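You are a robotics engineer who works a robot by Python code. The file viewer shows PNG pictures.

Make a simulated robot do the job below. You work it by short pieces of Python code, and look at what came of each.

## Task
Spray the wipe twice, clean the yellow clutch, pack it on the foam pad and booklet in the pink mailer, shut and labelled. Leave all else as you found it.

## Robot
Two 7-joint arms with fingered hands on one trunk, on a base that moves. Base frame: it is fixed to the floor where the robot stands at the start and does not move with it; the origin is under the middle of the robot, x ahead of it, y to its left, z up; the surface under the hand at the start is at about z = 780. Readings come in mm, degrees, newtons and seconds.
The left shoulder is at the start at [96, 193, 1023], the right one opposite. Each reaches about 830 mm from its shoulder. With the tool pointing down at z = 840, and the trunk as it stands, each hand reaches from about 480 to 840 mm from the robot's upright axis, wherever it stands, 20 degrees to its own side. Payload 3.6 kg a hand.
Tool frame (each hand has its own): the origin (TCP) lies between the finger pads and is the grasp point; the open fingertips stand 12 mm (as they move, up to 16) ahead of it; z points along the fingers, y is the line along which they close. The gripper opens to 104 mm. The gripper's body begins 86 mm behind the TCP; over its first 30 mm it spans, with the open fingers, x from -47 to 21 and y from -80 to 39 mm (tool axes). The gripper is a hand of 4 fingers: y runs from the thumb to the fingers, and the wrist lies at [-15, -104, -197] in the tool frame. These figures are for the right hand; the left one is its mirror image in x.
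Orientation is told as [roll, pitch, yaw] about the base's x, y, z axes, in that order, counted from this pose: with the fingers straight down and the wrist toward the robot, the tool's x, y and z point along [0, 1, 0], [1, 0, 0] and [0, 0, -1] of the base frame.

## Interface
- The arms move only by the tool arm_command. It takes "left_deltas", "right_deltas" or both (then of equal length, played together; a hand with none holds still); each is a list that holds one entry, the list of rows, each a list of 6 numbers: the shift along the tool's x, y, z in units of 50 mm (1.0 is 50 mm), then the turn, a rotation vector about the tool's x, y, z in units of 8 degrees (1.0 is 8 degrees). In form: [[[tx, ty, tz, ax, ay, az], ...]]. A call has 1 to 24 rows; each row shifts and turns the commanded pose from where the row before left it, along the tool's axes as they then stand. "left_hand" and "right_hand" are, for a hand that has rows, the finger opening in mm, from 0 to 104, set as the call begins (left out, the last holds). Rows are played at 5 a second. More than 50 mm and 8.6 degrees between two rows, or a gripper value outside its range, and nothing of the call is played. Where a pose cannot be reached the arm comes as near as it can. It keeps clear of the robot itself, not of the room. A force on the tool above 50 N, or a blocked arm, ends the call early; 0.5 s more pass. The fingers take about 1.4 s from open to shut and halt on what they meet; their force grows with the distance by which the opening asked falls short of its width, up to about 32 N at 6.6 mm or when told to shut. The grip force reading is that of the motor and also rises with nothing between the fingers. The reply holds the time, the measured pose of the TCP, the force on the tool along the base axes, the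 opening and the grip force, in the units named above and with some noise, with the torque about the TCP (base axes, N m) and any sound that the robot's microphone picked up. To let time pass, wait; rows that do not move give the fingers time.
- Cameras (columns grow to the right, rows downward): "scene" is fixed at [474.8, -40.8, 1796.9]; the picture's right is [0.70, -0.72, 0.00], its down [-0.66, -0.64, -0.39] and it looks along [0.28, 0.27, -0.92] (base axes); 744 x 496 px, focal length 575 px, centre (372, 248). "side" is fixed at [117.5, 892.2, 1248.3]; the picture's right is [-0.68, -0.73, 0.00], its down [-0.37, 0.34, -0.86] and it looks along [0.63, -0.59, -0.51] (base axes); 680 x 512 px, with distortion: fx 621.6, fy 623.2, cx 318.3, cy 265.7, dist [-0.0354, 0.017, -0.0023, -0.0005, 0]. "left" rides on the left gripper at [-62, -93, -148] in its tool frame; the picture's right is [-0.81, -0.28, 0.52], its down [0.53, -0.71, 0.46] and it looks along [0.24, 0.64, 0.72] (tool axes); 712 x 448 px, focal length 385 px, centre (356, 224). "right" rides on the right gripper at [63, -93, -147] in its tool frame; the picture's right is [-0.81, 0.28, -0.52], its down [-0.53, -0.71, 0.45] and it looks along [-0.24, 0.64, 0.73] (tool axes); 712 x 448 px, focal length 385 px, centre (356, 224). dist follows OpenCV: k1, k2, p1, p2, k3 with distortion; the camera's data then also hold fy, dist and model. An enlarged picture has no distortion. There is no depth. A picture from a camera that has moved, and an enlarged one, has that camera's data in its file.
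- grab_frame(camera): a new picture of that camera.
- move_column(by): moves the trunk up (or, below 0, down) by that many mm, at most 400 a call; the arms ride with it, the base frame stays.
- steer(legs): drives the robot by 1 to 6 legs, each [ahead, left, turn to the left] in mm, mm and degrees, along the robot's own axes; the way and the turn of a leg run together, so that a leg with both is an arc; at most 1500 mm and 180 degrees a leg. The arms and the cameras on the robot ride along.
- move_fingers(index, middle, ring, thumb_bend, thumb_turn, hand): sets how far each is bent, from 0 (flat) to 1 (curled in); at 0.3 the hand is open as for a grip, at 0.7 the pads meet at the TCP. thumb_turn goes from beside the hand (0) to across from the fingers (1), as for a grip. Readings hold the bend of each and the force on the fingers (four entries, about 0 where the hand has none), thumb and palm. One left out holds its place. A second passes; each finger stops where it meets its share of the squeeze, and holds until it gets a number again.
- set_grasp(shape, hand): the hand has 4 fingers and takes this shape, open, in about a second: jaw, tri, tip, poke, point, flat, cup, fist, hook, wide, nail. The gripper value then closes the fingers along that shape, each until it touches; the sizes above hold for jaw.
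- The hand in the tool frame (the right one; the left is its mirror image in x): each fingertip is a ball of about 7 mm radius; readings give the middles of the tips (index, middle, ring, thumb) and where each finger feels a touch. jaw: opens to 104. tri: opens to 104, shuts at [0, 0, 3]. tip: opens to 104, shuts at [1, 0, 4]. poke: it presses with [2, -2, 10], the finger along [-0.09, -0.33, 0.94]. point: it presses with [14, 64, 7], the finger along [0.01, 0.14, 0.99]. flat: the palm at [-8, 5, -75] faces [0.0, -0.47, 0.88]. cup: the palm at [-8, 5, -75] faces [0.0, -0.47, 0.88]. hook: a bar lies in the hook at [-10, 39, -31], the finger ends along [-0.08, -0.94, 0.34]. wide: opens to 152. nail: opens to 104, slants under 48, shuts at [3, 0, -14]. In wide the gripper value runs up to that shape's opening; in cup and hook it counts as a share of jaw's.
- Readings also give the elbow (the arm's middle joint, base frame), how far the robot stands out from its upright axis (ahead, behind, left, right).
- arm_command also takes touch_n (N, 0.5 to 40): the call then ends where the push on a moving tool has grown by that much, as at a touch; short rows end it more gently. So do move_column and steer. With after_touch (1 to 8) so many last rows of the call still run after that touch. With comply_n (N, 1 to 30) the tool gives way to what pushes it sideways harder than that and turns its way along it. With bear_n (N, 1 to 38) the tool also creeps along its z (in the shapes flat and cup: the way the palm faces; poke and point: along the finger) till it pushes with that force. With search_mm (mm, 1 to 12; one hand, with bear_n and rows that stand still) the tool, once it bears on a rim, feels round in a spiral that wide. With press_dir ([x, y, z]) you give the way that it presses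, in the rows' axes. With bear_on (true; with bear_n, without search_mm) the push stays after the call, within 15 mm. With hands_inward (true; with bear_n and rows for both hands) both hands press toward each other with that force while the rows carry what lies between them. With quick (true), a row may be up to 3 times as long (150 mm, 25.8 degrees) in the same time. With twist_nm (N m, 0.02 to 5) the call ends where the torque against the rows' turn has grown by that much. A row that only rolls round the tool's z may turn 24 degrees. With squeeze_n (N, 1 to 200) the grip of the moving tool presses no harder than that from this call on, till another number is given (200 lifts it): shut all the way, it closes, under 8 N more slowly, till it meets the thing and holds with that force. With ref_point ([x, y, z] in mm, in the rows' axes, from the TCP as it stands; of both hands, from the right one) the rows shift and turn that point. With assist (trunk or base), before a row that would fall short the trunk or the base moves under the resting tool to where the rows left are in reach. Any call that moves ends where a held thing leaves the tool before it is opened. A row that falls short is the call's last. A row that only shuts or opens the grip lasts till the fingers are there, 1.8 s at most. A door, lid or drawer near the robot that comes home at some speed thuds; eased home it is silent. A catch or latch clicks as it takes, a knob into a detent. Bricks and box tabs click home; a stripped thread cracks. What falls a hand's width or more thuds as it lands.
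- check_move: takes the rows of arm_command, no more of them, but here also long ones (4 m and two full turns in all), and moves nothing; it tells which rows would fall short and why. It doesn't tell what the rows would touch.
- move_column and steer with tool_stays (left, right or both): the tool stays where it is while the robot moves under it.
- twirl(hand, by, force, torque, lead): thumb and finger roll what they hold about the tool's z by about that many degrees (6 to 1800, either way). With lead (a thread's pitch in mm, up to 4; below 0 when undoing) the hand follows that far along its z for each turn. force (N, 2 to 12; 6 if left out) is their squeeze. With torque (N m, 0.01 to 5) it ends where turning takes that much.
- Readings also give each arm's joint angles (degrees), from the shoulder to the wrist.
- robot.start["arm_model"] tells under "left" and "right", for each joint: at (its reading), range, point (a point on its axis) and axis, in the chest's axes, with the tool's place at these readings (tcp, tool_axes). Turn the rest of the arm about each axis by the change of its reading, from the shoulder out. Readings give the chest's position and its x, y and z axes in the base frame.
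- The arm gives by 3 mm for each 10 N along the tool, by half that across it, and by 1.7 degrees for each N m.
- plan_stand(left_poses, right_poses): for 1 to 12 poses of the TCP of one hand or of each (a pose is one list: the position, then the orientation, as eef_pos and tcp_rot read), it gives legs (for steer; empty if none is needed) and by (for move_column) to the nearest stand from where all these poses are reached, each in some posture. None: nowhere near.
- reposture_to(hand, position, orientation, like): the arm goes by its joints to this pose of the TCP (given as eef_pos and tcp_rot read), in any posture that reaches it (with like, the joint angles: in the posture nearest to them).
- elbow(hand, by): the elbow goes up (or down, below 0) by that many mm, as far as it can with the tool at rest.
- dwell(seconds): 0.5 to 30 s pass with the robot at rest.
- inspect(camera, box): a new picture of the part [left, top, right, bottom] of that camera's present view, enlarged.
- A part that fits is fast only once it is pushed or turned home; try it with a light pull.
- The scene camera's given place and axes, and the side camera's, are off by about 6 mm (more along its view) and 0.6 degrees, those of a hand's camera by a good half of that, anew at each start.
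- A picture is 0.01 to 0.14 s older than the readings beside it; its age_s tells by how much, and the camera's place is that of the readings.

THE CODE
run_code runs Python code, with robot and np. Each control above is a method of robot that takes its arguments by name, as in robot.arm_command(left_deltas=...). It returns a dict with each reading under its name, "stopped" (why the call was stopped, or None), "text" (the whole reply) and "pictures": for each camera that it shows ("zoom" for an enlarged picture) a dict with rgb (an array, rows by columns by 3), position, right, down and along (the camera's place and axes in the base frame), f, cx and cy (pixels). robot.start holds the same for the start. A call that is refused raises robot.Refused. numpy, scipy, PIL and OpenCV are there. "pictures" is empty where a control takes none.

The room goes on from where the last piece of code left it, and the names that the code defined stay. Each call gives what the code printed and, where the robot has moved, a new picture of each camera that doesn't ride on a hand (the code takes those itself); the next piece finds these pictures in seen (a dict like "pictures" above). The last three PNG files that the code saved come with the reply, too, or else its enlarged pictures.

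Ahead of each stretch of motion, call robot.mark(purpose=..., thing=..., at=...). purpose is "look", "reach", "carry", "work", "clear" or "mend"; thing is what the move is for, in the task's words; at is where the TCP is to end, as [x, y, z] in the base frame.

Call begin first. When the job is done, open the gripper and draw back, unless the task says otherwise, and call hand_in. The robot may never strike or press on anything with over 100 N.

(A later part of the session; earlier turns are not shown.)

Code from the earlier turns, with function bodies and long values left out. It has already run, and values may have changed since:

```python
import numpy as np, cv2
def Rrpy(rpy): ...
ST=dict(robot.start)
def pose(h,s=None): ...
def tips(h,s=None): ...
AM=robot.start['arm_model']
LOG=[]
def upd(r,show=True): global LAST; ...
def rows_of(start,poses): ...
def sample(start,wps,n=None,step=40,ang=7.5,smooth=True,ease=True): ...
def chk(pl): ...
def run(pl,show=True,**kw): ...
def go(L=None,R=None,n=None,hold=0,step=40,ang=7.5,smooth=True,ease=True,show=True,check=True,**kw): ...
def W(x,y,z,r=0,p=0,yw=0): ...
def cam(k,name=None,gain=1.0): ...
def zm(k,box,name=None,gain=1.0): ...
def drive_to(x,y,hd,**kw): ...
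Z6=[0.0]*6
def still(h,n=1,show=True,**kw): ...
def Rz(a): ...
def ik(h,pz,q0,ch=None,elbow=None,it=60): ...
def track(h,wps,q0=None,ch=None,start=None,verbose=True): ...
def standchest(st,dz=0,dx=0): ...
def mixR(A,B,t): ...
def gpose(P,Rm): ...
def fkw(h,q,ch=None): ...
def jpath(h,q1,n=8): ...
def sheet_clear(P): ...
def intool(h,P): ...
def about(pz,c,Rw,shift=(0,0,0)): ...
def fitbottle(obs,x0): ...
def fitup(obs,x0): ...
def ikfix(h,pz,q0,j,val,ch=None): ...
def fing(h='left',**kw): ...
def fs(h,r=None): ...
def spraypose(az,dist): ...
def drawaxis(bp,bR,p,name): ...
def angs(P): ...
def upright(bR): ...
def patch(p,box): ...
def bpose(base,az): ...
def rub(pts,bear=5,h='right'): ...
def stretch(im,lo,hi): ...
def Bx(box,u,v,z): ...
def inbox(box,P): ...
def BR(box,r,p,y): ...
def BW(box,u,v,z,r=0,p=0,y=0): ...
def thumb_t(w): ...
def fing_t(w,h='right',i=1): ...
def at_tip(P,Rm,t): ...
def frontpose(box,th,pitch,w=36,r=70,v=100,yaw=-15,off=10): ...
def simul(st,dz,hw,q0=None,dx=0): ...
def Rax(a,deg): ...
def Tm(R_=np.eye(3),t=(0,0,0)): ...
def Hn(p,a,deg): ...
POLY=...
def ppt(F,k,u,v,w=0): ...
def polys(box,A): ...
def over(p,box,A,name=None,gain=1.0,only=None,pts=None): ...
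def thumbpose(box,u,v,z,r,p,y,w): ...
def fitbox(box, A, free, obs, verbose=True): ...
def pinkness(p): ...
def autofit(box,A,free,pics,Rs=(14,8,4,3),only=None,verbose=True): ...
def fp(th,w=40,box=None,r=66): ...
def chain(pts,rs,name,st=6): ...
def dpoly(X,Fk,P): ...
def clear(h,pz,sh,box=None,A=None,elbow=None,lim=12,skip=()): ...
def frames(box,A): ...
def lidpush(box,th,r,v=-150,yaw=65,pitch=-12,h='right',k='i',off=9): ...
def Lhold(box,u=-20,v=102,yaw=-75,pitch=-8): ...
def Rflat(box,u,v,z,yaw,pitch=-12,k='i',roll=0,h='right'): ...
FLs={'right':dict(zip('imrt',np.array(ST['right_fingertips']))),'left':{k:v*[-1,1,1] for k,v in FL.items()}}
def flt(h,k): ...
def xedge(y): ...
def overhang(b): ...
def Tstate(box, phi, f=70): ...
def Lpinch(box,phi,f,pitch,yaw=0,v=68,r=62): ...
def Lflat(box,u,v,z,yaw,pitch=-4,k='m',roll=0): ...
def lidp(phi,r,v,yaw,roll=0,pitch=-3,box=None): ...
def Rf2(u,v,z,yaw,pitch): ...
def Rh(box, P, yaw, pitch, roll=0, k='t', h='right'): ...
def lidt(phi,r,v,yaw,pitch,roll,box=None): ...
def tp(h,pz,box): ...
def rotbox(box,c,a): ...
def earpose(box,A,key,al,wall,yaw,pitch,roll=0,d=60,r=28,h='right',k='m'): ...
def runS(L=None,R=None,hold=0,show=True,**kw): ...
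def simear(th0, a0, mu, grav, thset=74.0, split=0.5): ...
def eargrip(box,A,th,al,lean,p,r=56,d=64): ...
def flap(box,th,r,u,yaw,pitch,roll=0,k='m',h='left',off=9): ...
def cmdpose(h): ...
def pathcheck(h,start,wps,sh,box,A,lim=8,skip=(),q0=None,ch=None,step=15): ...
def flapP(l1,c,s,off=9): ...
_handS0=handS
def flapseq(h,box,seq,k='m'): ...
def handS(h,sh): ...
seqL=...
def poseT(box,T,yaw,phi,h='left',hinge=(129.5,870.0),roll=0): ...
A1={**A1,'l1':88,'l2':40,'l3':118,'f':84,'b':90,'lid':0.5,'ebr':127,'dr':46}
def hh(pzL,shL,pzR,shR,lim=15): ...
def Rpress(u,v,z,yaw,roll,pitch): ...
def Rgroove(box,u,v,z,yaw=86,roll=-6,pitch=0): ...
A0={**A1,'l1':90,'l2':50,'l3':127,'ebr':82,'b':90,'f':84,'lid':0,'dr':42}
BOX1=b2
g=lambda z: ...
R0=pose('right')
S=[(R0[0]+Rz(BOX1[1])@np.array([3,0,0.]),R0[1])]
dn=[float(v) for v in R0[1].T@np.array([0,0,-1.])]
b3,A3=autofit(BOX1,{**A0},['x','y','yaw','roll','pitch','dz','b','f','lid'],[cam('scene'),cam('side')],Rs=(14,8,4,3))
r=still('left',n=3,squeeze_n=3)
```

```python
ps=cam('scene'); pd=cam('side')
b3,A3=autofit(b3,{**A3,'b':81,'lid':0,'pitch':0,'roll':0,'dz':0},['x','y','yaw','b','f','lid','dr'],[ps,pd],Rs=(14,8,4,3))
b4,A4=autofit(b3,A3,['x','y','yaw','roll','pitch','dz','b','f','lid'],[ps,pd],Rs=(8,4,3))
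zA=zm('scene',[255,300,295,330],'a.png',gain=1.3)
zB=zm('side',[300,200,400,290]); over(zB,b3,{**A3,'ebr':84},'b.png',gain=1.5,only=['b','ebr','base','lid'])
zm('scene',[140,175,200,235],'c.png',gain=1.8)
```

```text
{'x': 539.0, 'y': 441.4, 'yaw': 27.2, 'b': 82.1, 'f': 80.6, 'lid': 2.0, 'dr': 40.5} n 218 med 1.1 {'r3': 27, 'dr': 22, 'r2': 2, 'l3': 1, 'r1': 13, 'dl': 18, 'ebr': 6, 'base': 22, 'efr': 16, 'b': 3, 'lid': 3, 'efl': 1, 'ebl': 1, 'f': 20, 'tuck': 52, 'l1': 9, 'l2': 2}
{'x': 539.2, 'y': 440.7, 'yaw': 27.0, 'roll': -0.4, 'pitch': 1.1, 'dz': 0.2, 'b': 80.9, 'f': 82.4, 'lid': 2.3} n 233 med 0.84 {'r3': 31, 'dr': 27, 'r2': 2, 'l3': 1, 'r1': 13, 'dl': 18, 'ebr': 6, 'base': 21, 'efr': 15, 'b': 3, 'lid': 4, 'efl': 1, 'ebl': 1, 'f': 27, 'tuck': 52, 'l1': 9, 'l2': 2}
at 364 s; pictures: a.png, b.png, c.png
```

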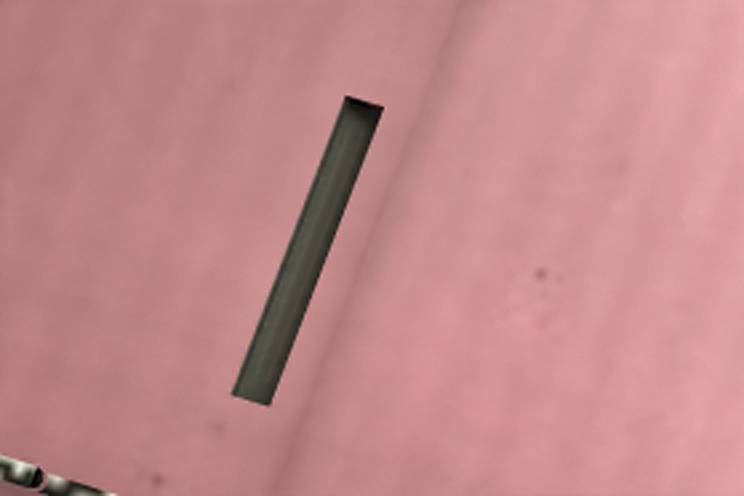

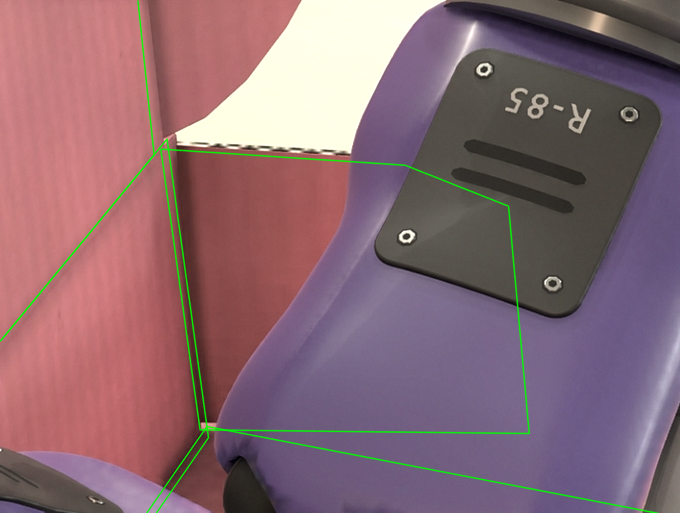

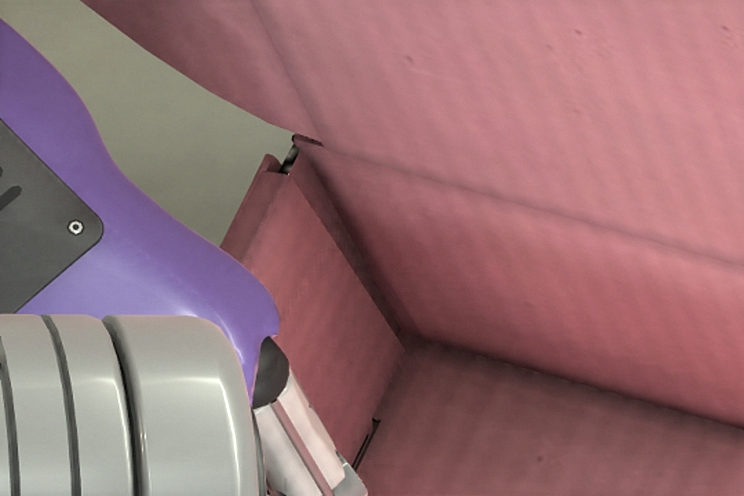

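```python
r=fing('left',index=0.66,middle=0.68,ring=0.70)
print(r['stopped'],r.get('heard'),ST['right_wrist_force'],ST['right_eef_pos'])
zs=zm('right',[236,335,296,375],'r.png',gain=1.8)
zt=zm('right',[245,262,295,297],'r2.png',gain=1.8)
zm('right',[220,260,420,420],'r3.png',gain=1.7)
```

```text
t 366.4 tips [[-7.5, 15.1, 2.5], [6.9, 8.7, 1.1], [24.0, 2.2, -1.0], [-5.2, -15.5, 3.8]] bend [0.65, 0.7, 0.71, 0.68, 0.99] ff [0.1, 0.0, 0.0, 0.0, 2.2, 0.0] touch [None, None, None, [-1.5, -9.3, 5.1]] F [0.18, 0.88, 0.66] {'heard': 'click, click'}
None click, click [-3.8, -1.4, 32.7] [437.2, 534.1, 874.7]
at 366 s; pictures: scene, side, r.png, r2.png, r3.png
```

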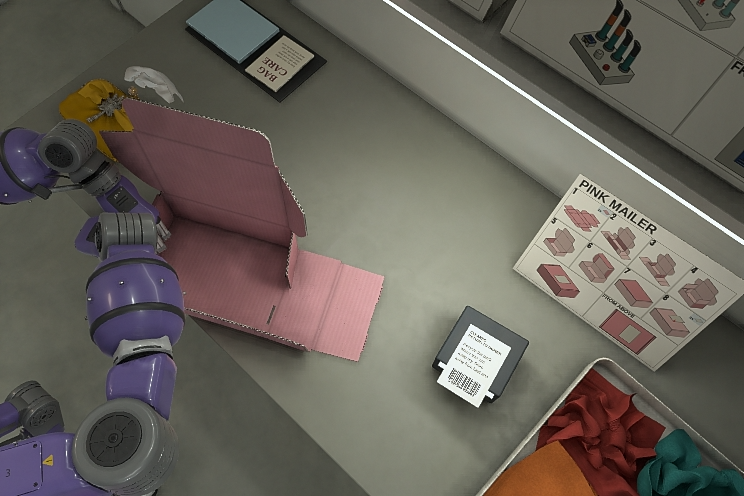

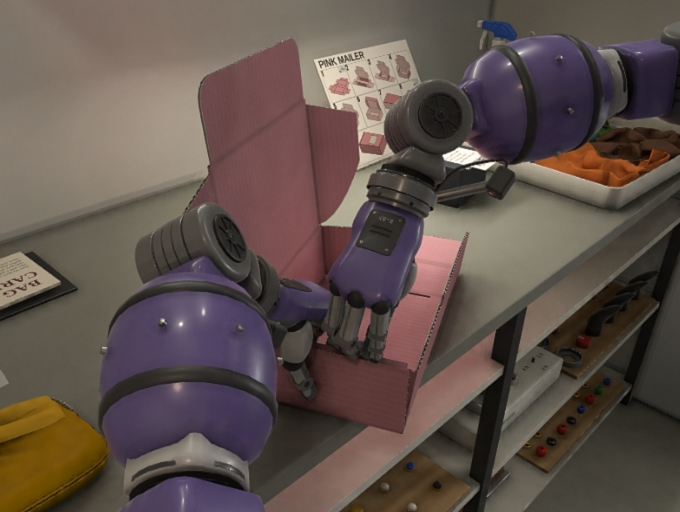

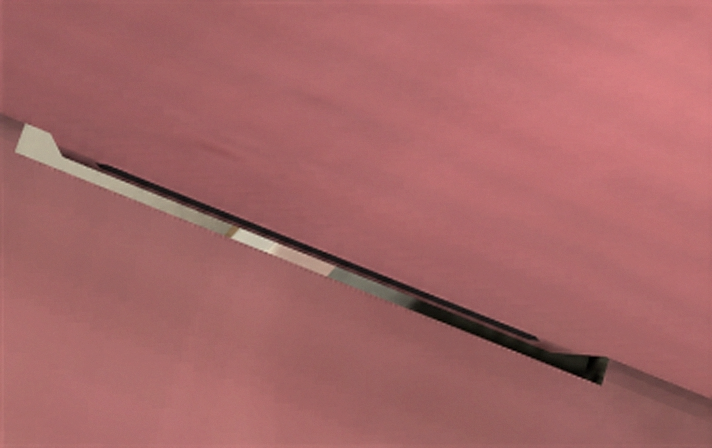

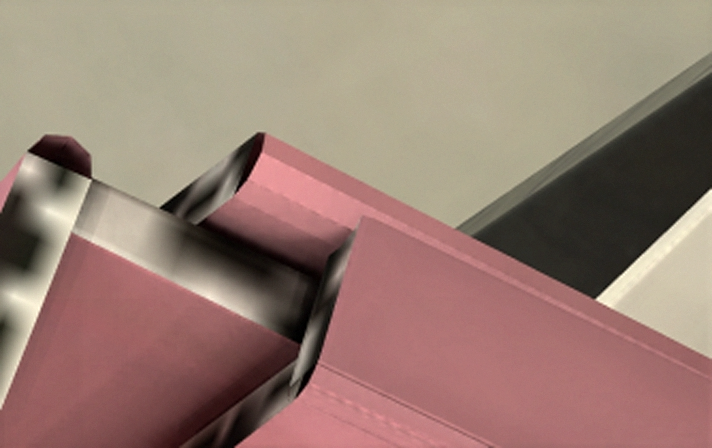

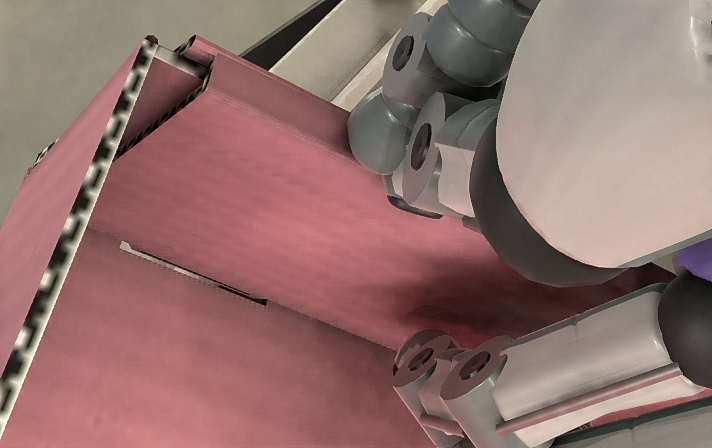

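```python
ps=cam('scene'); pd=cam('side')
A1={**A1,'l1':90,'l2':82,'l3':98,'efl':90,'ebl':90,'ebr':84,'b':82,'f':82,'lid':2,'dr':41}
BOX1,A2=autofit(b3,A1,['x','y','yaw','b','f','lid','dr'],[ps,pd],Rs=(8,4,3))
print([inbox(BOX1,t) for t in tips('left')],inbox(BOX1,pose('left')[0]))
FLAT_R={k:v.copy() for k,v in FLs['right'].items()}
WIDE={'i':np.array([6.2,81.8,-15.]),'m':np.array([-10.4,84.4,-12.7]),'r':np.array([-28.1,83.8,-17.7]),'t':np.array([1.9,-82.3,-11.])}
FLs['right']={k:v.copy() for k,v in WIDE.items()}
_handS1=handS
def handS(h,sh):
    if isinstance(sh,str) and sh=='W':
        X,N=_handS0(h,'flat'); E=np.array([s[:4] for s in chain([(2,-35,-81),(1,-55,-55),(1,-74,-28),(1.9,-82.3,-11)],[17,12,10,7.5],'t')]); E[:,0]*=1 if h=='right' else -1
        return np.r_[X[N!='t'],E],np.r_[N[N!='t'],['t']*len(E)]
    return _handS1(h,sh)
BOXT=(np.array([492.,423.]),1.0)
def Lhold(box,rho,u=37,z=838,pitch=-4): return (Bx(box,u,130,z),Rz(box[1])@Rax([0,1,0],rho)@Rz(-90)@Rrpy([0,pitch,0]))
seqFR=[(-5,82,58,54,34),(30,85,64,58,36),(60,86,72,60,38),(90,84,82,62,38),(108,82,88,66,38),(124,82,92,68,38)]
PFR=[earpose(BOXT,A1,'efr',al,w,yaw,2,d=d,r=r,h='right')[0] for al,w,yaw,d,r in seqFR]
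seqR=[(l1,c,s,u,-yaw,p) for l1,c,s,u,yaw,p in seqL]
FR=[f[0] for f in flapseq('right',BOXT,seqR)]
finR=(Bx(BOXT,5,-132,836),Rz(BOXT[1]+90)@Rrpy([0,-5,0]))
Ltop=(Bx(BOXT,-48,-128,876),Rz(BOXT[1]-88)@Rrpy([0,0,0]))
def margin(h,q):
    rg=np.array(AM[h]['range']); return np.minimum(q-rg[:,0],rg[:,1]-q).min()
def evalstand(st,sets,dz=102):
    ch=standchest(st,dz,-21); out=[]
    for h,q0,P in sets:
        q=np.array(q0,float); m=999; E=0; q4=[]
        for pz in P:
            q,e,a,pts=ik(h,pz,q,ch,it=80); m=min(m,margin(h,q)); E=max(E,e+a); q4.append(q[3])
        out.append((round(m),round(E),round(min(q4)),round(max(q4))))
    return out
sets=[('right',[70,35,-45,100,75,-70,-30],PFR[::-1]+FR+[finR]),('left',[80,18,-43,82,75,-81,-47],[Lhold(BOXT,0),Lhold(BOXT,25)]),('left',[80,18,-43,82,75,-81,-47],[Ltop])]
for st in [(-30,300,0),(0,300,0),(-20,330,-10),(0,330,-10),(20,330,-12),(0,380,-15),(20,380,-20),(0,420,-15),(30,420,-25)]:
    print(st,evalstand(st,sets))
```

```text
{'x': 539.5, 'y': 441.5, 'yaw': 27.3, 'b': 82.6, 'f': 80.4, 'lid': 1.4, 'dr': 40.2} n 236 med 1.07 {'r3': 31, 'dr': 26, 'r2': 2, 'r1': 12, 'dl': 18, 'ebr': 6, 'base': 22, 'efr': 18, 'b': 3, 'lid': 3, 'efl': 1, 'ebl': 1, 'f': 30, 'tuck': 52, 'l1': 9, 'l2': 2}
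[array([ -3.7, 113.3, 819.8]), array([ 12.1, 113.3, 820.6]), array([ 30.4, 112.4, 822.1]), array([ 10.8, 140.1, 815.9])] [  9.4 124.1 821. ]
(-30, 300, 0) [(6, 0, 84, 138), (4, 11, 9, 66), (26, 0, 102, 102)]
(0, 300, 0) [(0, 0, 93, 144), (4, 0, 39, 77), (26, 0, 109, 109)]
(-20, 330, -10) [(11, 0, 76, 133), (6, 0, 49, 82), (28, 0, 111, 111)]
(0, 330, -10) [(7, 0, 83, 137), (7, 0, 59, 88), (28, 0, 116, 116)]
(20, 330, -12) [(5, 0, 87, 139), (10, 0, 69, 94), (22, 0, 122, 122)]
(0, 380, -15) [(13, 0, 78, 131), (13, 0, 70, 96), (28, 0, 116, 116)]
(20, 380, -20) [(12, 0, 78, 132), (20, 0, 80, 103), (20, 0, 124, 124)]
(0, 420, -15) [(16, 0, 77, 128), (15, 0, 73, 98), (28, 0, 112, 112)]
(30, 420, -25) [(17, 0, 75, 127), (30, 0, 89, 111), (18, 0, 126, 126)]
at 366 s; pictures: none, as the robot has not moved
```

```python
Lg=Lhold(BOX1,0); Lg=(Lg[0]+Rz(BOX1[1])@np.array([0,-1.5,0]),Lg[1])
Rw=W(350,385,940,0,0,82)
Rc=cmdpose('right'); Rc=(Rc[0]+[0,0,-4],Rc[1])
wR=[(pose('right')[0]+[0,0,22],pose('right')[1]),W(405,490,925,-3,0,102),Rw]
L0=pose('left'); wL=[(L0[0]+[0,0,2],L0[1]),(0.6*Lg[0]+0.4*L0[0],mixR(L0[1],Lg[1],0.6)),Lg]
n=8
SR=sample(Rc,wR,n=n); SL=[L0,L0]+sample(L0,wL[1:],n=n-2)
for a,b in zip(SL,SR): print(hh(a,30.0,b,40.0),end='; ')
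robot.mark(purpose='reach',thing='pink mailer: left wall, to square the box',at=[float(v) for v in Lg[0]])
pl={'left_deltas':[rows_of(L0,SL)],'right_deltas':[rows_of(Rc,SR)]}; chk(pl)
r=run(pl,left_hand=36,right_hand=104,squeeze_n=200)
ps=cam('scene'); pd=cam('side')
b2,A2=autofit(BOX1,A1,['x','y','yaw','b','f','lid'],[ps,pd],Rs=(14,8,4,3))
print([inbox(b2,t) for t in tips('left')])
over(zm('scene',[100,110,390,400]),b2,A2,'a.png',gain=1.3)
```

```text
Lpalm-Rr 13; Lpalm-Rr 13; Lpalm-Rr 32; Lpalm-Rr 60; Lpalm-Rr 89; Lpalm-Rr 121; Lpalm-Rr 155; Lpalm-Rr 168; 8 rows: every row is in reach
left fingertips at the last pose, as now bent (base frame): [[514.0, 555.0, 836.0], [525.0, 568.0, 836.0], [537.0, 581.0, 838.0], [503.0, 583.0, 832.0]]
right fingertips at the last pose, as now bent (base frame): [[343.0, 382.0, 938.0], [361.0, 380.0, 939.0], [377.0, 379.0, 939.0], [352.0, 379.0, 938.0]]
t 369.2 stopped None base [-38.7, 540.4, 3.3] chest [21.7, 543.9, 1135.6]
  left [515.5, 572.3, 836.8] [-0.2, -4.0, -62.9] F [-0.1, 0.8, 0.2] w 35.7 g 0.0 ff [0.0, 0.0, 0.0, 0.1, 0.0, 0.0] q [76.8, 20.5, -40.9, 91.2, 61.2, -75.2, -22.3] el [253.5, 842.7, 930.8]
  right [349.2, 384.1, 938.8] [0.4, 0.7, 82.3] F [-0.3, 0.7, -0.2] w 99.0 g 0.0 ff [0.1, 0.0, 0.0, 0.0, 0.0, 0.1] q [129.6, 77.0, -96.6, 128.9, 111.4, -58.5, -32.5] el [164.4, 62.9, 1135.3]
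  extra {"left joints allow a turn about the tool's z of": [90.0, -130.0], "right joints allow a turn about the tool's z of": [30.0, -180.0], 'stops so far': 1}
{'x': 539.4, 'y': 441.5, 'yaw': 27.1, 'b': 81.5, 'f': 86.7, 'lid': 2.8} n 266 med 0.88 {'r3': 39, 'dr': 26, 'r2': 2, 'r1': 12, 'dl': 17, 'ebr': 7, 'base': 29, 'efr': 18, 'b': 4, 'lid': 3, 'efl': 5, 'f': 29, 'tuck': 52, 'l1': 14, 'l2': 9}
[array([ 32.2, 102.6, 834.6]), array([ 49.3, 101.9, 835.1]), array([ 65.3, 100.8, 837.9]), array([ 38.4, 153.8, 831.6])]
at 369 s; pictures: scene, side, a.png
```

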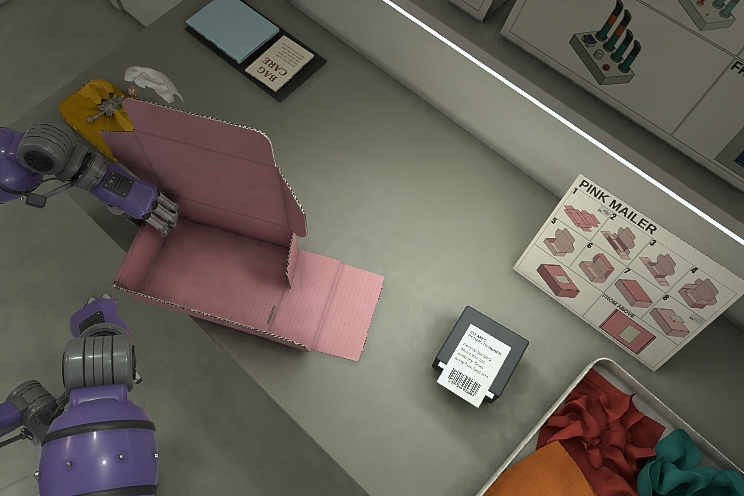

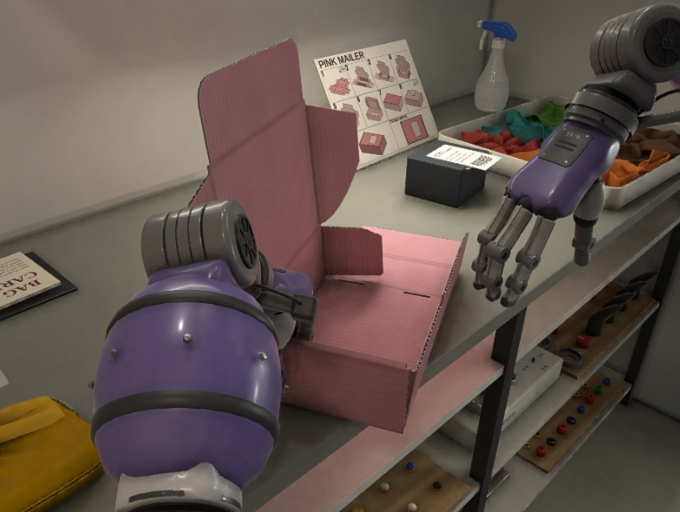

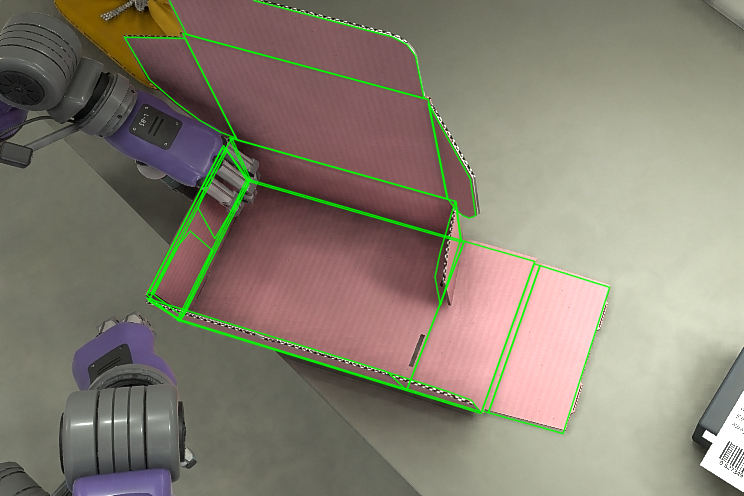

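```python
BOX1=(np.array([541.,442.]),27.2)
L0=pose('left'); c=L0[0]; 
g0=inbox(BOX1,c); tgtp=Bx(BOXT,g0[0],130,c[2]); Lt=(tgtp,Rz(BOXT[1]-BOX1[1]-0.5)@L0[1])
robot.mark(purpose='mend',thing='pink mailer: turn it square again',at=[float(v) for v in tgtp])
S=[L0]*4+sample(L0,[Lt],ang=4.5)
r=runS(L=S,left_hand=0)
ps=cam('scene'); pd=cam('side')
b2,A2=autofit(BOXT,A1,['x','y','yaw','b','f','lid'],[ps,pd],Rs=(22,14,8,4,3))
print([inbox(b2,t) for t in tips('left')],overhang(b2))
over(zm('scene',[70,110,390,460]),b2,A2,'a.png',gain=1.3)
```

```text
t 372.9 stopped None base [-38.7, 540.4, 3.3] chest [21.6, 544.0, 1135.6]
  left [525.8, 553.3, 835.9] [0.2, -4.0, -89.4] F [-0.7, 0.0, 0.0] w 2.9 g 32.0 ff [21.4, 6.5, 0.8, 0.0, 28.6, 0.0] q [85.8, 12.9, -43.0, 70.1, 76.7, -83.1, -54.7] el [288.0, 802.7, 962.6]
  right [349.2, 384.3, 938.7] [0.4, 0.7, 82.3] F [-0.5, -0.1, 0.0] w 99.0 g 0.1 ff [0.1, 0.0, 0.1, 0.0, 0.0, 0.0] q [129.6, 77.0, -96.6, 128.9, 111.3, -58.5, -32.5] el [161.9, 60.5, 1136.5]
  extra {'left_touch': [[-6.3, 5.4, 4.0], [8.1, -0.5, 1.8], [24.2, -5.8, -2.3], [-2.0, -6.1, 2.3]], "left joints allow a turn about the tool's z of": [40.0, -150.0], 'stops so far': 1}
{'x': 489.0, 'y': 415.8, 'yaw': 8.8, 'b': 75.8, 'f': 131.2, 'lid': -1.1} n 37 med 1.4 {'r3': 1, 'dr': 3, 'dl': 5, 'base': 8, 'b': 1, 'efl': 1, 'ebl': 1, 'f': 4, 'tuck': 4, 'l1': 6, 'l2': 3}
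[array([ 50.9, 121.8, 832.9]), array([ 66.5, 123.4, 834.8]), array([ 82.3, 126.6, 837.6]), array([ 55. , 140.2, 833.2])] [88, 70, 35, 9]
at 373 s; pictures: scene, side, a.png
```

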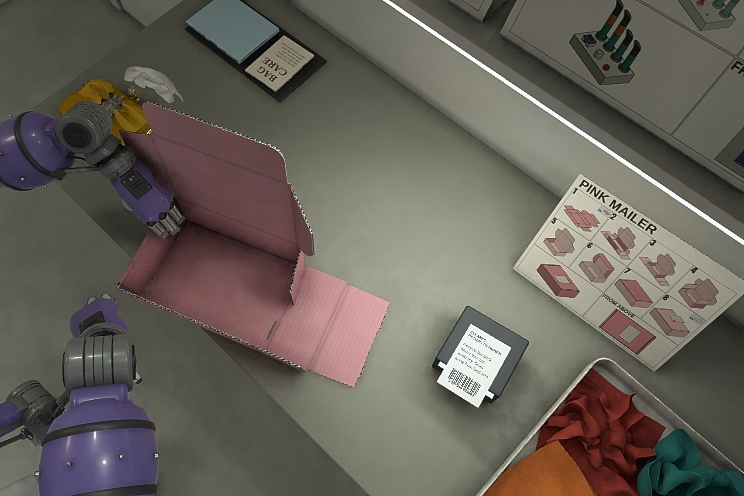

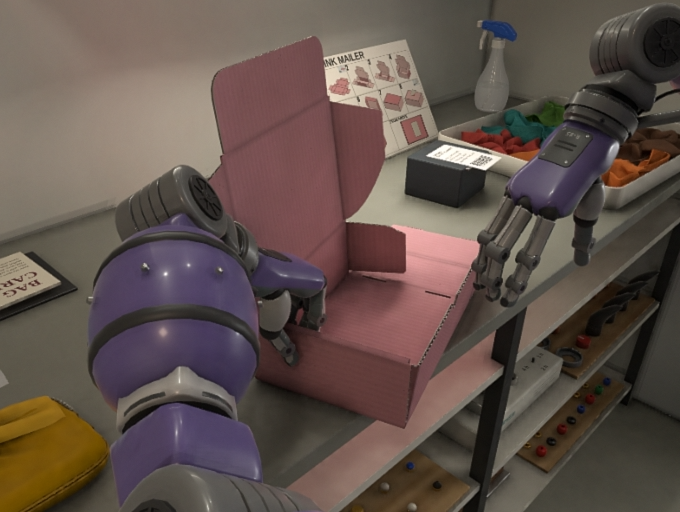

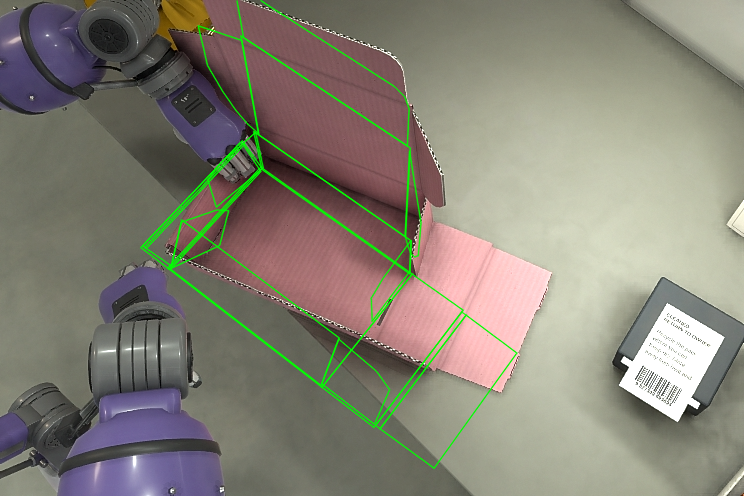

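```python
c=pose('left')[0]; b0=((c-Rz(21)@np.array([37,130,0]))[:2],21.0)
b2,A2=autofit(b0,A1,['x','y','yaw','b','f','lid'],[ps,pd],Rs=(22,14,8,4,3))
g0=inbox(b2,c); print(g0)
L0=pose('left'); tgtp=Bx(BOXT,g0[0],g0[1],c[2]); Lt=(tgtp,Rz(BOXT[1]-b2[1])@L0[1])
q,pts=track('left',[Lt]); print(clear('left',Lt,6.0,BOXT,A1,pts[3],lim=10))
r=go(L=[Lt],ang=4.5)
ps=cam('scene'); pd=cam('side')
b2,A2=autofit(BOXT,A1,['x','y','yaw','b','f','lid'],[ps,pd],Rs=(22,14,8,4,3))
print([inbox(b2,t) for t in tips('left')],overhang(b2))
over(zm('scene',[70,110,390,460]),b2,A2,'a.png',gain=1.3)
```

```text
{'x': 534.5, 'y': 420.9, 'yaw': 21.2, 'b': 81.4, 'f': 89.3, 'lid': 1.4} n 267 med 0.97 {'r3': 34, 'dr': 25, 'r2': 2, 'r1': 10, 'dl': 11, 'ebr': 6, 'base': 39, 'efr': 10, 'b': 6, 'lid': 3, 'efl': 5, 'ebl': 1, 'f': 34, 'tuck': 52, 'l1': 21, 'l2': 8}
[ 39.7 126.6 835.9]
left q [ 94.    5.8 -45.4  49.8  83.1 -92.8 -79.5] err 0.0 0.0 elbow [ 314.6  763.7 1000.7] wrist [ 582.4  656.6 1025.4]
['ebl:i 2', 'ebl:m 7', 'ebl:t -2', 'dl:wrist -11', 'l1:i 5', 'l1:t -5', 'l2:t 7', 'l3:i -2', 'l3:m 4', 'l3:t 2']
t 374.3 stopped None base [-38.7, 540.4, 3.3] chest [21.7, 543.9, 1135.6]
  left [528.8, 551.1, 837.0] [-0.1, -4.3, -109.6] F [0.0, -0.1, 0.1] w 3.1 g 32.2 ff [20.7, 7.4, 2.9, 0.1, 30.6, 0.0] q [93.9, 5.4, -44.6, 49.4, 82.7, -93.2, -79.5] el [315.9, 763.1, 999.0]
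  right [349.2, 384.2, 938.7] [0.4, 0.7, 82.3] F [-0.5, -0.4, -0.5] w 99.0 g 0.0 ff [0.0, 0.0, 0.0, 0.0, 0.0, 0.0] q [129.6, 77.0, -96.6, 128.9, 111.3, -58.5, -32.5] el [161.9, 60.5, 1136.5]
  extra {'left_touch': [[-6.6, 5.0, 4.1], [8.5, 0.4, 1.6], [26.5, -2.6, -1.6], [-0.8, -6.3, 1.9]], "left joints allow a turn about the tool's z of": [20.0, -170.0], 'stops so far': 1}
{'x': 479.0, 'y': 426.9, 'yaw': -5.0, 'b': 83.8, 'f': 84.8, 'lid': 0.5} n 246 med 0.8 {'r3': 37, 'dr': 26, 'r2': 2, 'r1': 10, 'dl': 16, 'ebr': 9, 'base': 12, 'efr': 17, 'b': 6, 'lid': 10, 'efl': 1, 'ebl': 1, 'f': 31, 'tuck': 51, 'l1': 9, 'l2': 8}
[array([ 30.7, 120.3, 833.2]), array([ 47.3, 119.9, 834.2]), array([ 65.2, 118.7, 838.1]), array([ 39.1, 138.2, 834.6])] [26, 48, 77, 91]
at 374 s; pictures: scene, side, a.png
```

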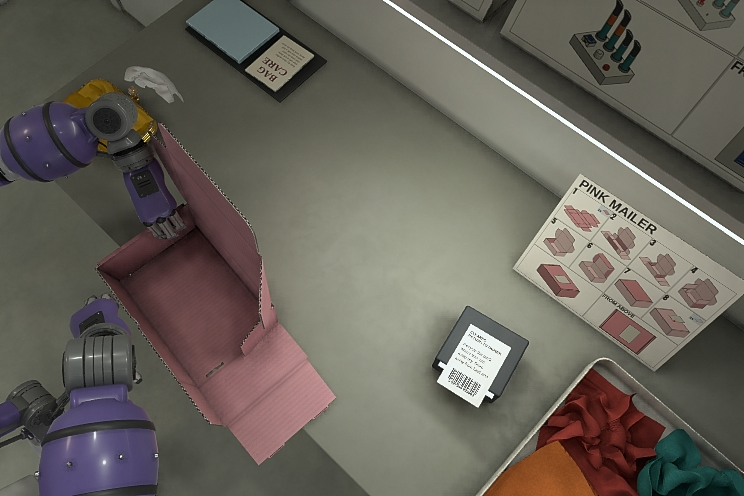

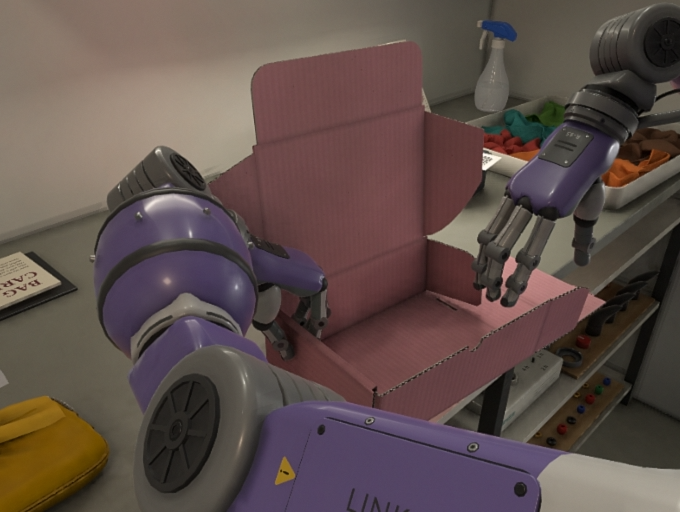

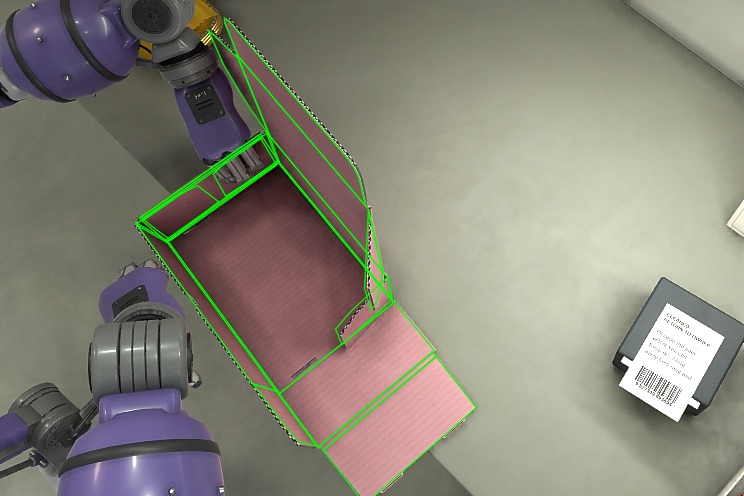

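```python
L0=pose('left'); Lt=(L0[0]+[9,0,0],Rz(4.5)@L0[1])
r=go(L=[Lt],n=3,show=False)
leg=drive_to(15,420,-20); print(leg)
robot.mark(purpose='reach',thing='pink mailer: right front ear',at=[330,125,800])
r=upd(robot.steer(legs=[leg],tool_stays='left'))
ps=cam('scene'); pd=cam('side')
b2,A2=autofit((np.array([497.,423.]),0),A1,['x','y','yaw','b','f','lid'],[ps,pd],Rs=(22,14,8,4,3))
print([inbox(b2,t) for t in tips('left')],overhang(b2))
over(zm('scene',[70,110,390,460]),b2,A2,'a.png',gain=1.3)
```

```text
[71.10413450024444, -112.09620799437481, -23.3]
t 379.4 stopped None base [8.7, 418.5, -20.8] chest [68.5, 399.2, 1138.7]
  left [538.4, 546.3, 835.5] [0.1, -4.0, -105.8] F [0.0, -0.3, 0.8] w 3.0 g 31.3 ff [16.4, 6.2, 6.4, 0.1, 29.0, 0.1] q [54.1, 59.8, -17.1, 94.4, 101.4, -86.6, -70.1] el [334.6, 789.7, 988.8]
  right [305.8, 120.3, 939.4] [0.4, 0.7, 58.4] F [-0.7, 1.0, 0.2] w 99.0 g 0.1 ff [0.1, 0.1, 0.0, 0.0, 0.0, 0.0] q [129.1, 77.0, -97.0, 128.9, 111.0, -58.0, -32.7] el [0.5, -98.6, 1140.3]
  extra {'left_touch': [[-7.2, 4.6, 4.3], [9.9, 0.9, 2.3], [25.8, -1.6, -2.1], [0.0, -7.0, 3.2]], 'stops so far': 1}
{'x': 486.1, 'y': 425.7, 'yaw': -7.9, 'b': 84.7, 'f': 83.7, 'lid': 0.0} n 198 med 0.53 {'r3': 21, 'dr': 26, 'r2': 2, 'r1': 5, 'dl': 18, 'ebr': 8, 'base': 1, 'efr': 7, 'b': 6, 'lid': 14, 'efl': 1, 'ebl': 3, 'f': 18, 'tuck': 50, 'l1': 10, 'l2': 8}
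[array([ 28.6, 120.4, 831.9]), array([ 44.6, 119.6, 832.7]), array([ 60.3, 118.8, 837.1]), array([ 36.3, 137.5, 833.6])] [3, 34, 76, 99]
at 379 s; pictures: scene, side, a.png
```

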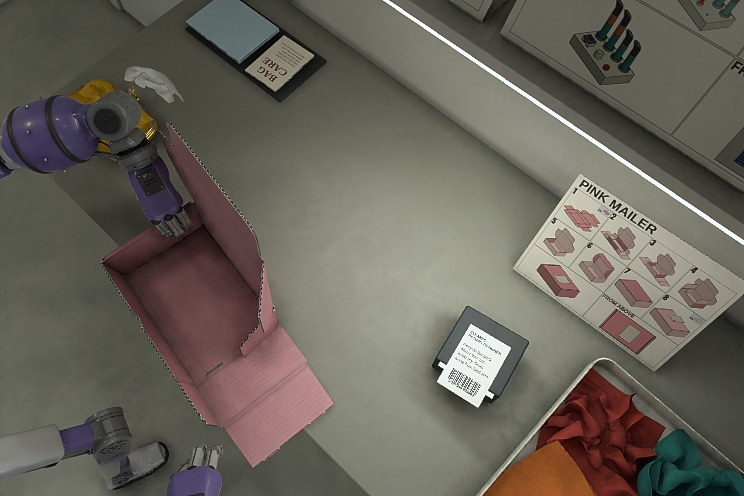

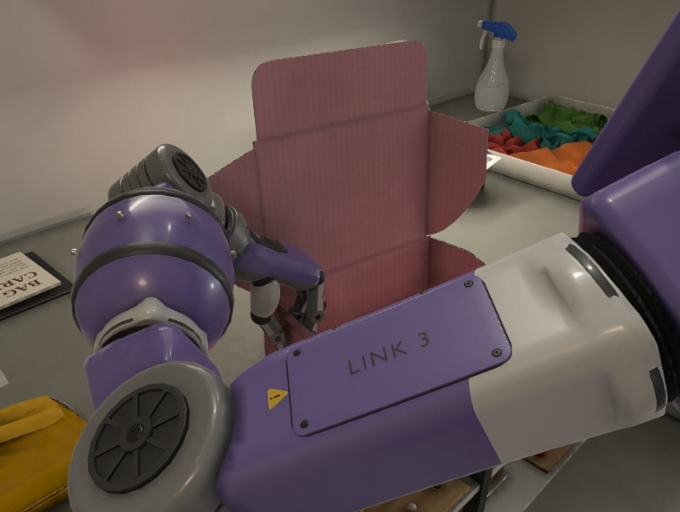

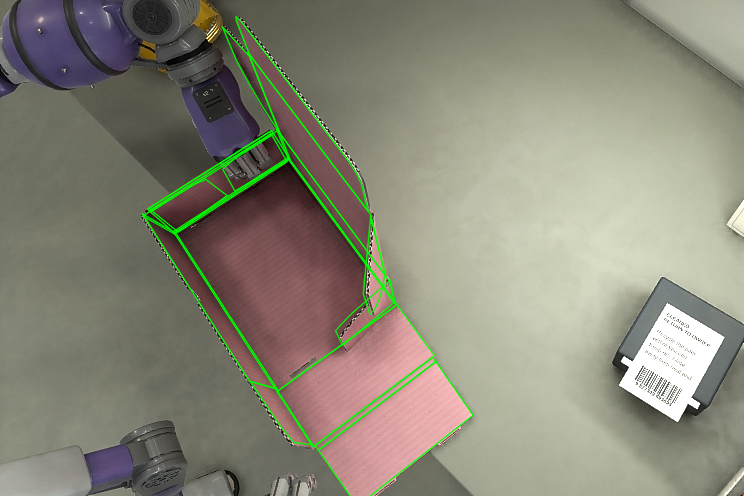

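```python
BOX1=b2; A1={**A1,'b':83,'f':84,'lid':1,'ebr':80}
L0=pose('left'); c=L0[0]
Lt=(c,Rz(7)@L0[1]); BOXp=((c-Rz(-1)@np.r_[inbox(BOX1,c)[:2],0])[:2],-1.0); print(BOXp,overhang(BOXp))
def lidtouch(pz,box,A):
    X,N=handS('left',6.0); X=X.copy(); X[:,:3]=X[:,:3]@pz[1].T+pz[0]; out=[]
    for la in range(0,-50,-1):
        F=frames(box,{**A,'lid':la})
        if dpoly(X,F['lid'],POLY['lid']).min()>0: break
    out.append(la)
    for la in range(0,-50,-1):
        F=frames(box,{**A,'lid':la})
        if min(dpoly(X,F['lid'],POLY['lid']).min(),dpoly(X,F['dl'],POLY['dl']).min())>0: break
    out.append(la); return out
vax=Rz(-1)@np.array([0,1,0.])
for rho in (0,15,20,25,30,35):
    pz=about(Lt,c+Lt[1]@np.array([5,0,3.]),Rax(vax,rho)); q,pts=track('left',[Lt,pz],verbose=False)
    print(rho,lidtouch(pz,BOXp,A1),q,clear('left',pz,6.0,BOXp,{**A1,'lid':-24},pts[3],lim=6,skip=('l1','l2','l3','ebl')))
# dust flap against the right flap's sweep
for la in (-10,-15,-20,-25):
    F=frames(BOXp,{**A1,'lid':la,'dr':42}); print(la,[round(inbox(BOXp,ppt(F,'dr',u,v))[0]) for u,v in POLY['dr']])
```

```text
(array([501. , 420.3]), -1.0) [25, 36, 46, 49]
0 [0, 0] [ 49.6  61.8 -14.5  97.6 101.  -80.7 -64.5] []
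15 [0, -15] [ 61.9  55.6 -21.9  82.7 104.3 -94.4 -61.1] []
20 [-9, -22] [ 65.3  53.4 -23.9  77.2 105.  -98.6 -60.1] ['dl:wrist 3']
25 [-20, -30] [  68.5   51.1  -25.7   71.3  105.6 -102.6  -59.4] ['lid:palm 3', 'dl:palm 0', 'dl:wrist -9']
30 [-33, -39] [  71.7   48.8  -27.6   65.1  106.1 -106.4  -58.8] ['b:r 5', 'lid:r 5', 'lid:palm -5', 'dl:palm -10', 'dl:wrist -21']
35 [-49, -49] [  74.8   46.3  -29.4   58.3  106.3 -110.2  -58.6] ['b:r 1', 'lid:r -2', 'lid:palm -13', 'dl:palm -18', 'dl:wrist -31']
-10 [99, 89, 80, 75, 73, 92, 147]
-15 [99, 90, 83, 79, 80, 105, 161]
-20 [99, 91, 85, 84, 88, 118, 174]
-25 [100, 92, 88, 89, 96, 131, 187]
at 379 s; pictures: none, as the robot has not moved
```

```python
r=upd(robot.set_grasp(shape='wide',hand='right'),False); fs('right',r)
FLs['right']=dict(zip('imrt',[np.array(t,float) for t in ST['right_fingertips']]))
L0=pose('left'); c=L0[0]; Lt=(c,Rz(7)@L0[1]); piv=c+Lt[1]@np.array([5,0,3.])
SL=sample(L0,[Lt],n=2,ease=False)+[(c+[0,0,-6],Lt[1])]+[about(Lt,piv,Rax(vax,a),(0,0,-9)) for a in (4,10,16,21,25,28)]
Rpre=Rh(BOXp,(-150,-245,818),56,2,0,'m','right')
SR=sample(pose('right'),[Rpre],n=len(SL))
print(clear('right',Rpre,'W',BOXp,A1,lim=30))
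robot.mark(purpose='work',thing='pink mailer: hold it down and lean the lid back',at=[float(v) for v in SL[-1][0]])
r=runS(L=SL,R=SR)
ps=cam('scene'); pd=cam('side')
b2,A2=autofit(BOXp,{**A1,'lid':-26,'dl':-8},['x','y','yaw','b','f','lid','dl','dr'],[ps,pd],Rs=(22,14,8,4,3))
print([inbox(b2,t) for t in tips('left')],overhang(b2))
over(zm('scene',[70,90,410,490]),b2,A2,'a.png',gain=1.3); over(cam('right'),b2,A2,'r.png',gain=1.4)
```

```text
t 380.3 tips [[5.8, 80.3, -12.3], [-10.7, 81.2, -11.5], [-27.3, 82.5, -14.9], [2.1, -82.6, -13.3]] bend [0.16, 0.17, 0.14, 0.0, 1.0] ff [0.1, 0.1, 0.0, 0.0, 0.0, 0.0] touch None F None {}
[]
t 382.6 stopped None base [8.7, 418.5, -20.8] chest [69.2, 399.6, 1139.8]
  left [543.5, 545.4, 837.0] [-26.1, -7.1, -96.0] F [0.9, 1.7, 15.5] w 3.9 g 31.3 ff [18.5, 11.2, 0.7, 0.0, 32.9, 4.8] q [69.7, 49.7, -25.6, 68.9, 104.8, -104.1, -59.3] el [378.9, 732.6, 979.6]
  right [290.1, 114.9, 809.5] [0.2, 1.7, 55.2] F [0.2, 0.0, 0.1] w 152.2 g 0.0 ff [0.0, 0.0, 0.0, 0.0, 0.0, 0.0] q [111.5, 76.5, -105.0, 127.4, 92.6, -41.0, -33.2] el [3.9, -96.1, 1106.3]
  extra {'left_touch': [[-7.3, 4.6, 4.1], [11.0, 2.6, 2.0], [25.6, 2.5, -1.4], [0.0, -5.8, 1.5]], "left joints allow a turn about the tool's z of": [30.0, -230.0], "right joints allow a turn about the tool's z of": [40.0, -190.0], 'stops so far': 1}
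{'x': 494.7, 'y': 419.5, 'yaw': -2.7, 'b': 79.0, 'f': 88.1, 'lid': -9.7, 'dl': -15.0, 'dr': 40.3} n 167 med 0.55 {'r3': 22, 'dr': 19, 'r2': 2, 'r1': 6, 'dl': 14, 'ebr': 9, 'efr': 9, 'b': 2, 'lid': 3, 'efl': 3, 'f': 19, 'tuck': 52, 'l1': 2, 'l2': 5}
[array([ 35.7, 120.2, 837.3]), array([ 51.3, 118.9, 832. ]), array([ 67.4, 118.3, 827.8]), array([ 43.3, 138.3, 834. ])] [23, 38, 56, 64]
at 383 s; pictures: scene, side, a.png, r.png
```

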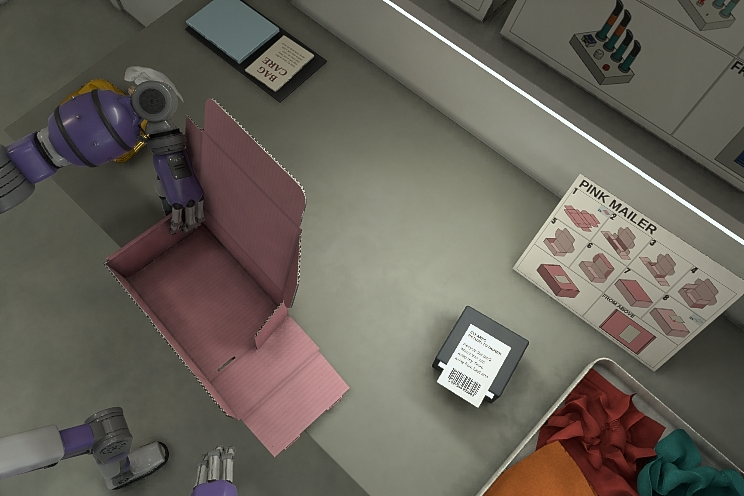

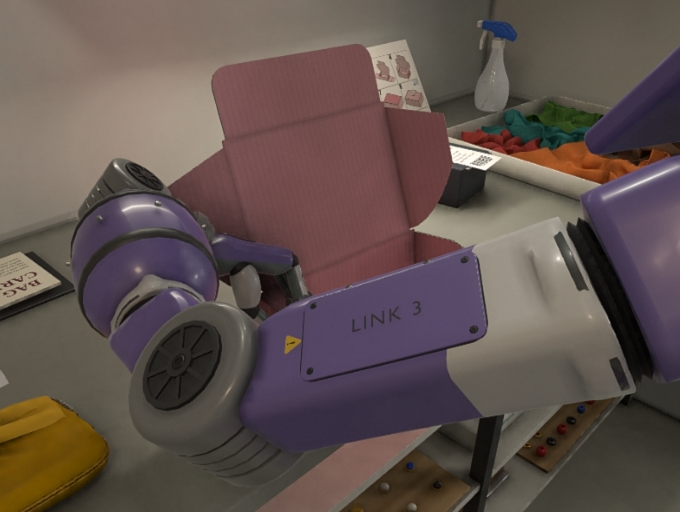

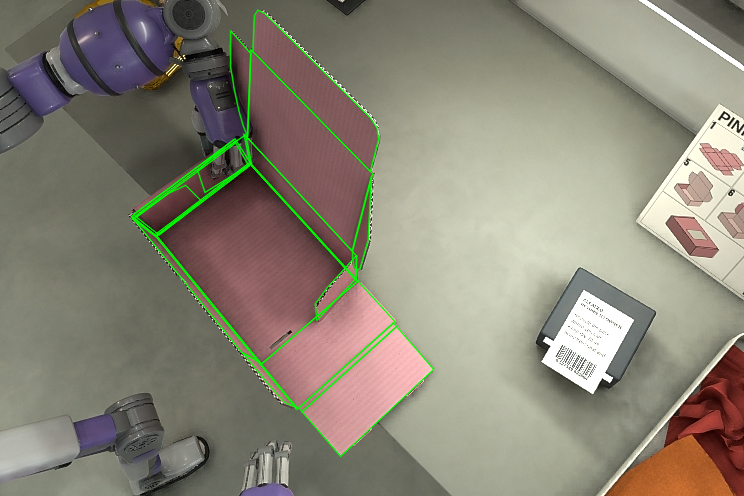

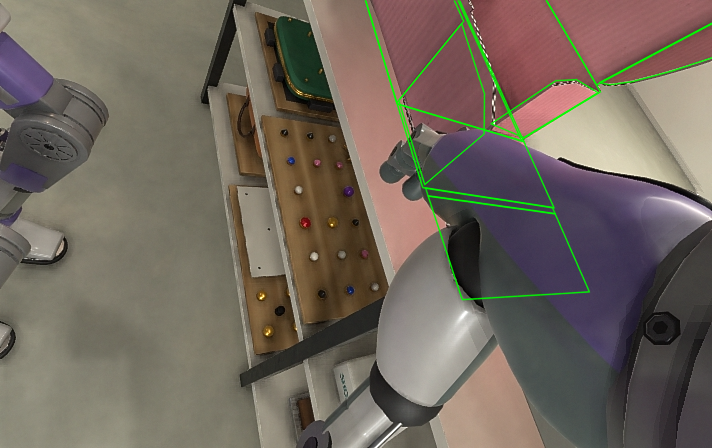

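```python
b3,A3=autofit(b2,A2,['x','y','yaw','pitch','dz','b','f','lid','dl'],[ps,pd],Rs=(8,4,3))
L0=pose('left')
r=run({'left_deltas':[[Z6]*5]},bear_n=28,press_dir=[float(v) for v in L0[1].T@np.array([0,0,-1.])],bear_on=True)
ps=cam('scene'); pd=cam('side'); pr=cam('right')
b2,A2=autofit(b2,A2,['x','y','yaw','b','f','lid','dl','dr'],[ps,pd],Rs=(14,8,4,3))
b3,A3=autofit(b2,A2,['x','y','yaw','pitch','dz','b','f','lid','dl'],[ps,pd],Rs=(8,4,3))
print([inbox(b2,t) for t in tips('left')],overhang(b2))
over(zm('scene',[70,90,410,490]),b2,A2,'a.png',gain=1.3); over(zm('right',[356,0,712,224]),b2,A2,'r.png',gain=1.4)
```

```text
{'x': 495.6, 'y': 418.9, 'yaw': -2.7, 'pitch': -5.7, 'dz': 9.2, 'b': 86.2, 'f': 82.8, 'lid': -11.7, 'dl': -15.0} n 183 med 0.58 {'r3': 22, 'dr': 24, 'r2': 2, 'r1': 5, 'dl': 13, 'ebr': 8, 'efr': 7, 'b': 3, 'lid': 2, 'efl': 6, 'ebl': 1, 'f': 18, 'tuck': 52, 'l1': 10, 'l2': 10}
t 383.7 stopped None base [8.6, 418.4, -20.8] chest [66.2, 399.8, 1139.0]
  left [541.5, 544.9, 834.6] [-25.7, -7.3, -96.2] F [-5.8, 2.9, 26.5] w 4.1 g 31.8 ff [18.8, 10.4, 2.2, 0.0, 33.8, 6.6] q [69.3, 49.6, -25.5, 68.8, 104.7, -103.7, -60.1] el [375.6, 730.0, 980.6]
  right [288.6, 117.3, 810.8] [0.1, 1.7, 55.2] F [0.6, 0.5, 0.1] w 152.2 g 0.0 ff [0.0, 0.0, 0.0, 0.1, 0.0, 0.1] q [111.5, 76.5, -104.9, 127.4, 92.6, -41.0, -33.2] el [3.9, -96.1, 1106.3]
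  extra {'left_mean force': [-3.3, 3.39, 23.81], 'left_still pressing with': 28, 'left_touch': [[-7.9, 4.6, 3.7], [10.7, 2.7, 1.4], [25.9, 1.2, -1.9], [-0.5, -4.2, 2.4]], 'right_mean force': [0.04, -0.44, 0.2], "left joints allow a turn about the tool's z of": [30.0, -230.0], 'stops so far': 1}
{'x': 496.7, 'y': 419.5, 'yaw': -2.6, 'b': 83.0, 'f': 85.7, 'lid': -15.9, 'dl': -14.8, 'dr': 39.1} n 176 med 0.47 {'r3': 22, 'dr': 23, 'r2': 2, 'r1': 5, 'dl': 16, 'ebr': 7, 'efr': 9, 'b': 3, 'lid': 2, 'efl': 2, 'ebl': 1, 'f': 19, 'tuck': 52, 'l1': 3, 'l2': 10}
{'x': 496.6, 'y': 418.8, 'yaw': -2.5, 'pitch': -3.1, 'dz': 5.4, 'b': 86.7, 'f': 83.2, 'lid': -16.8, 'dl': -15.7} n 182 med 0.53 {'r3': 22, 'dr': 23, 'r2': 2, 'r1': 5, 'dl': 15, 'ebr': 7, 'efr': 9, 'b': 3, 'lid': 2, 'efl': 2, 'ebl': 1, 'f': 19, 'tuck': 52, 'l1': 10, 'l2': 10}
[array([ 31.8, 119.5, 834.9]), array([ 47.5, 118.1, 829.7]), array([ 63.6, 117.5, 825.6]), array([ 37.4, 138.5, 831.5])] [21, 36, 54, 62]
at 384 s; pictures: scene, side, a.png, r.png
```

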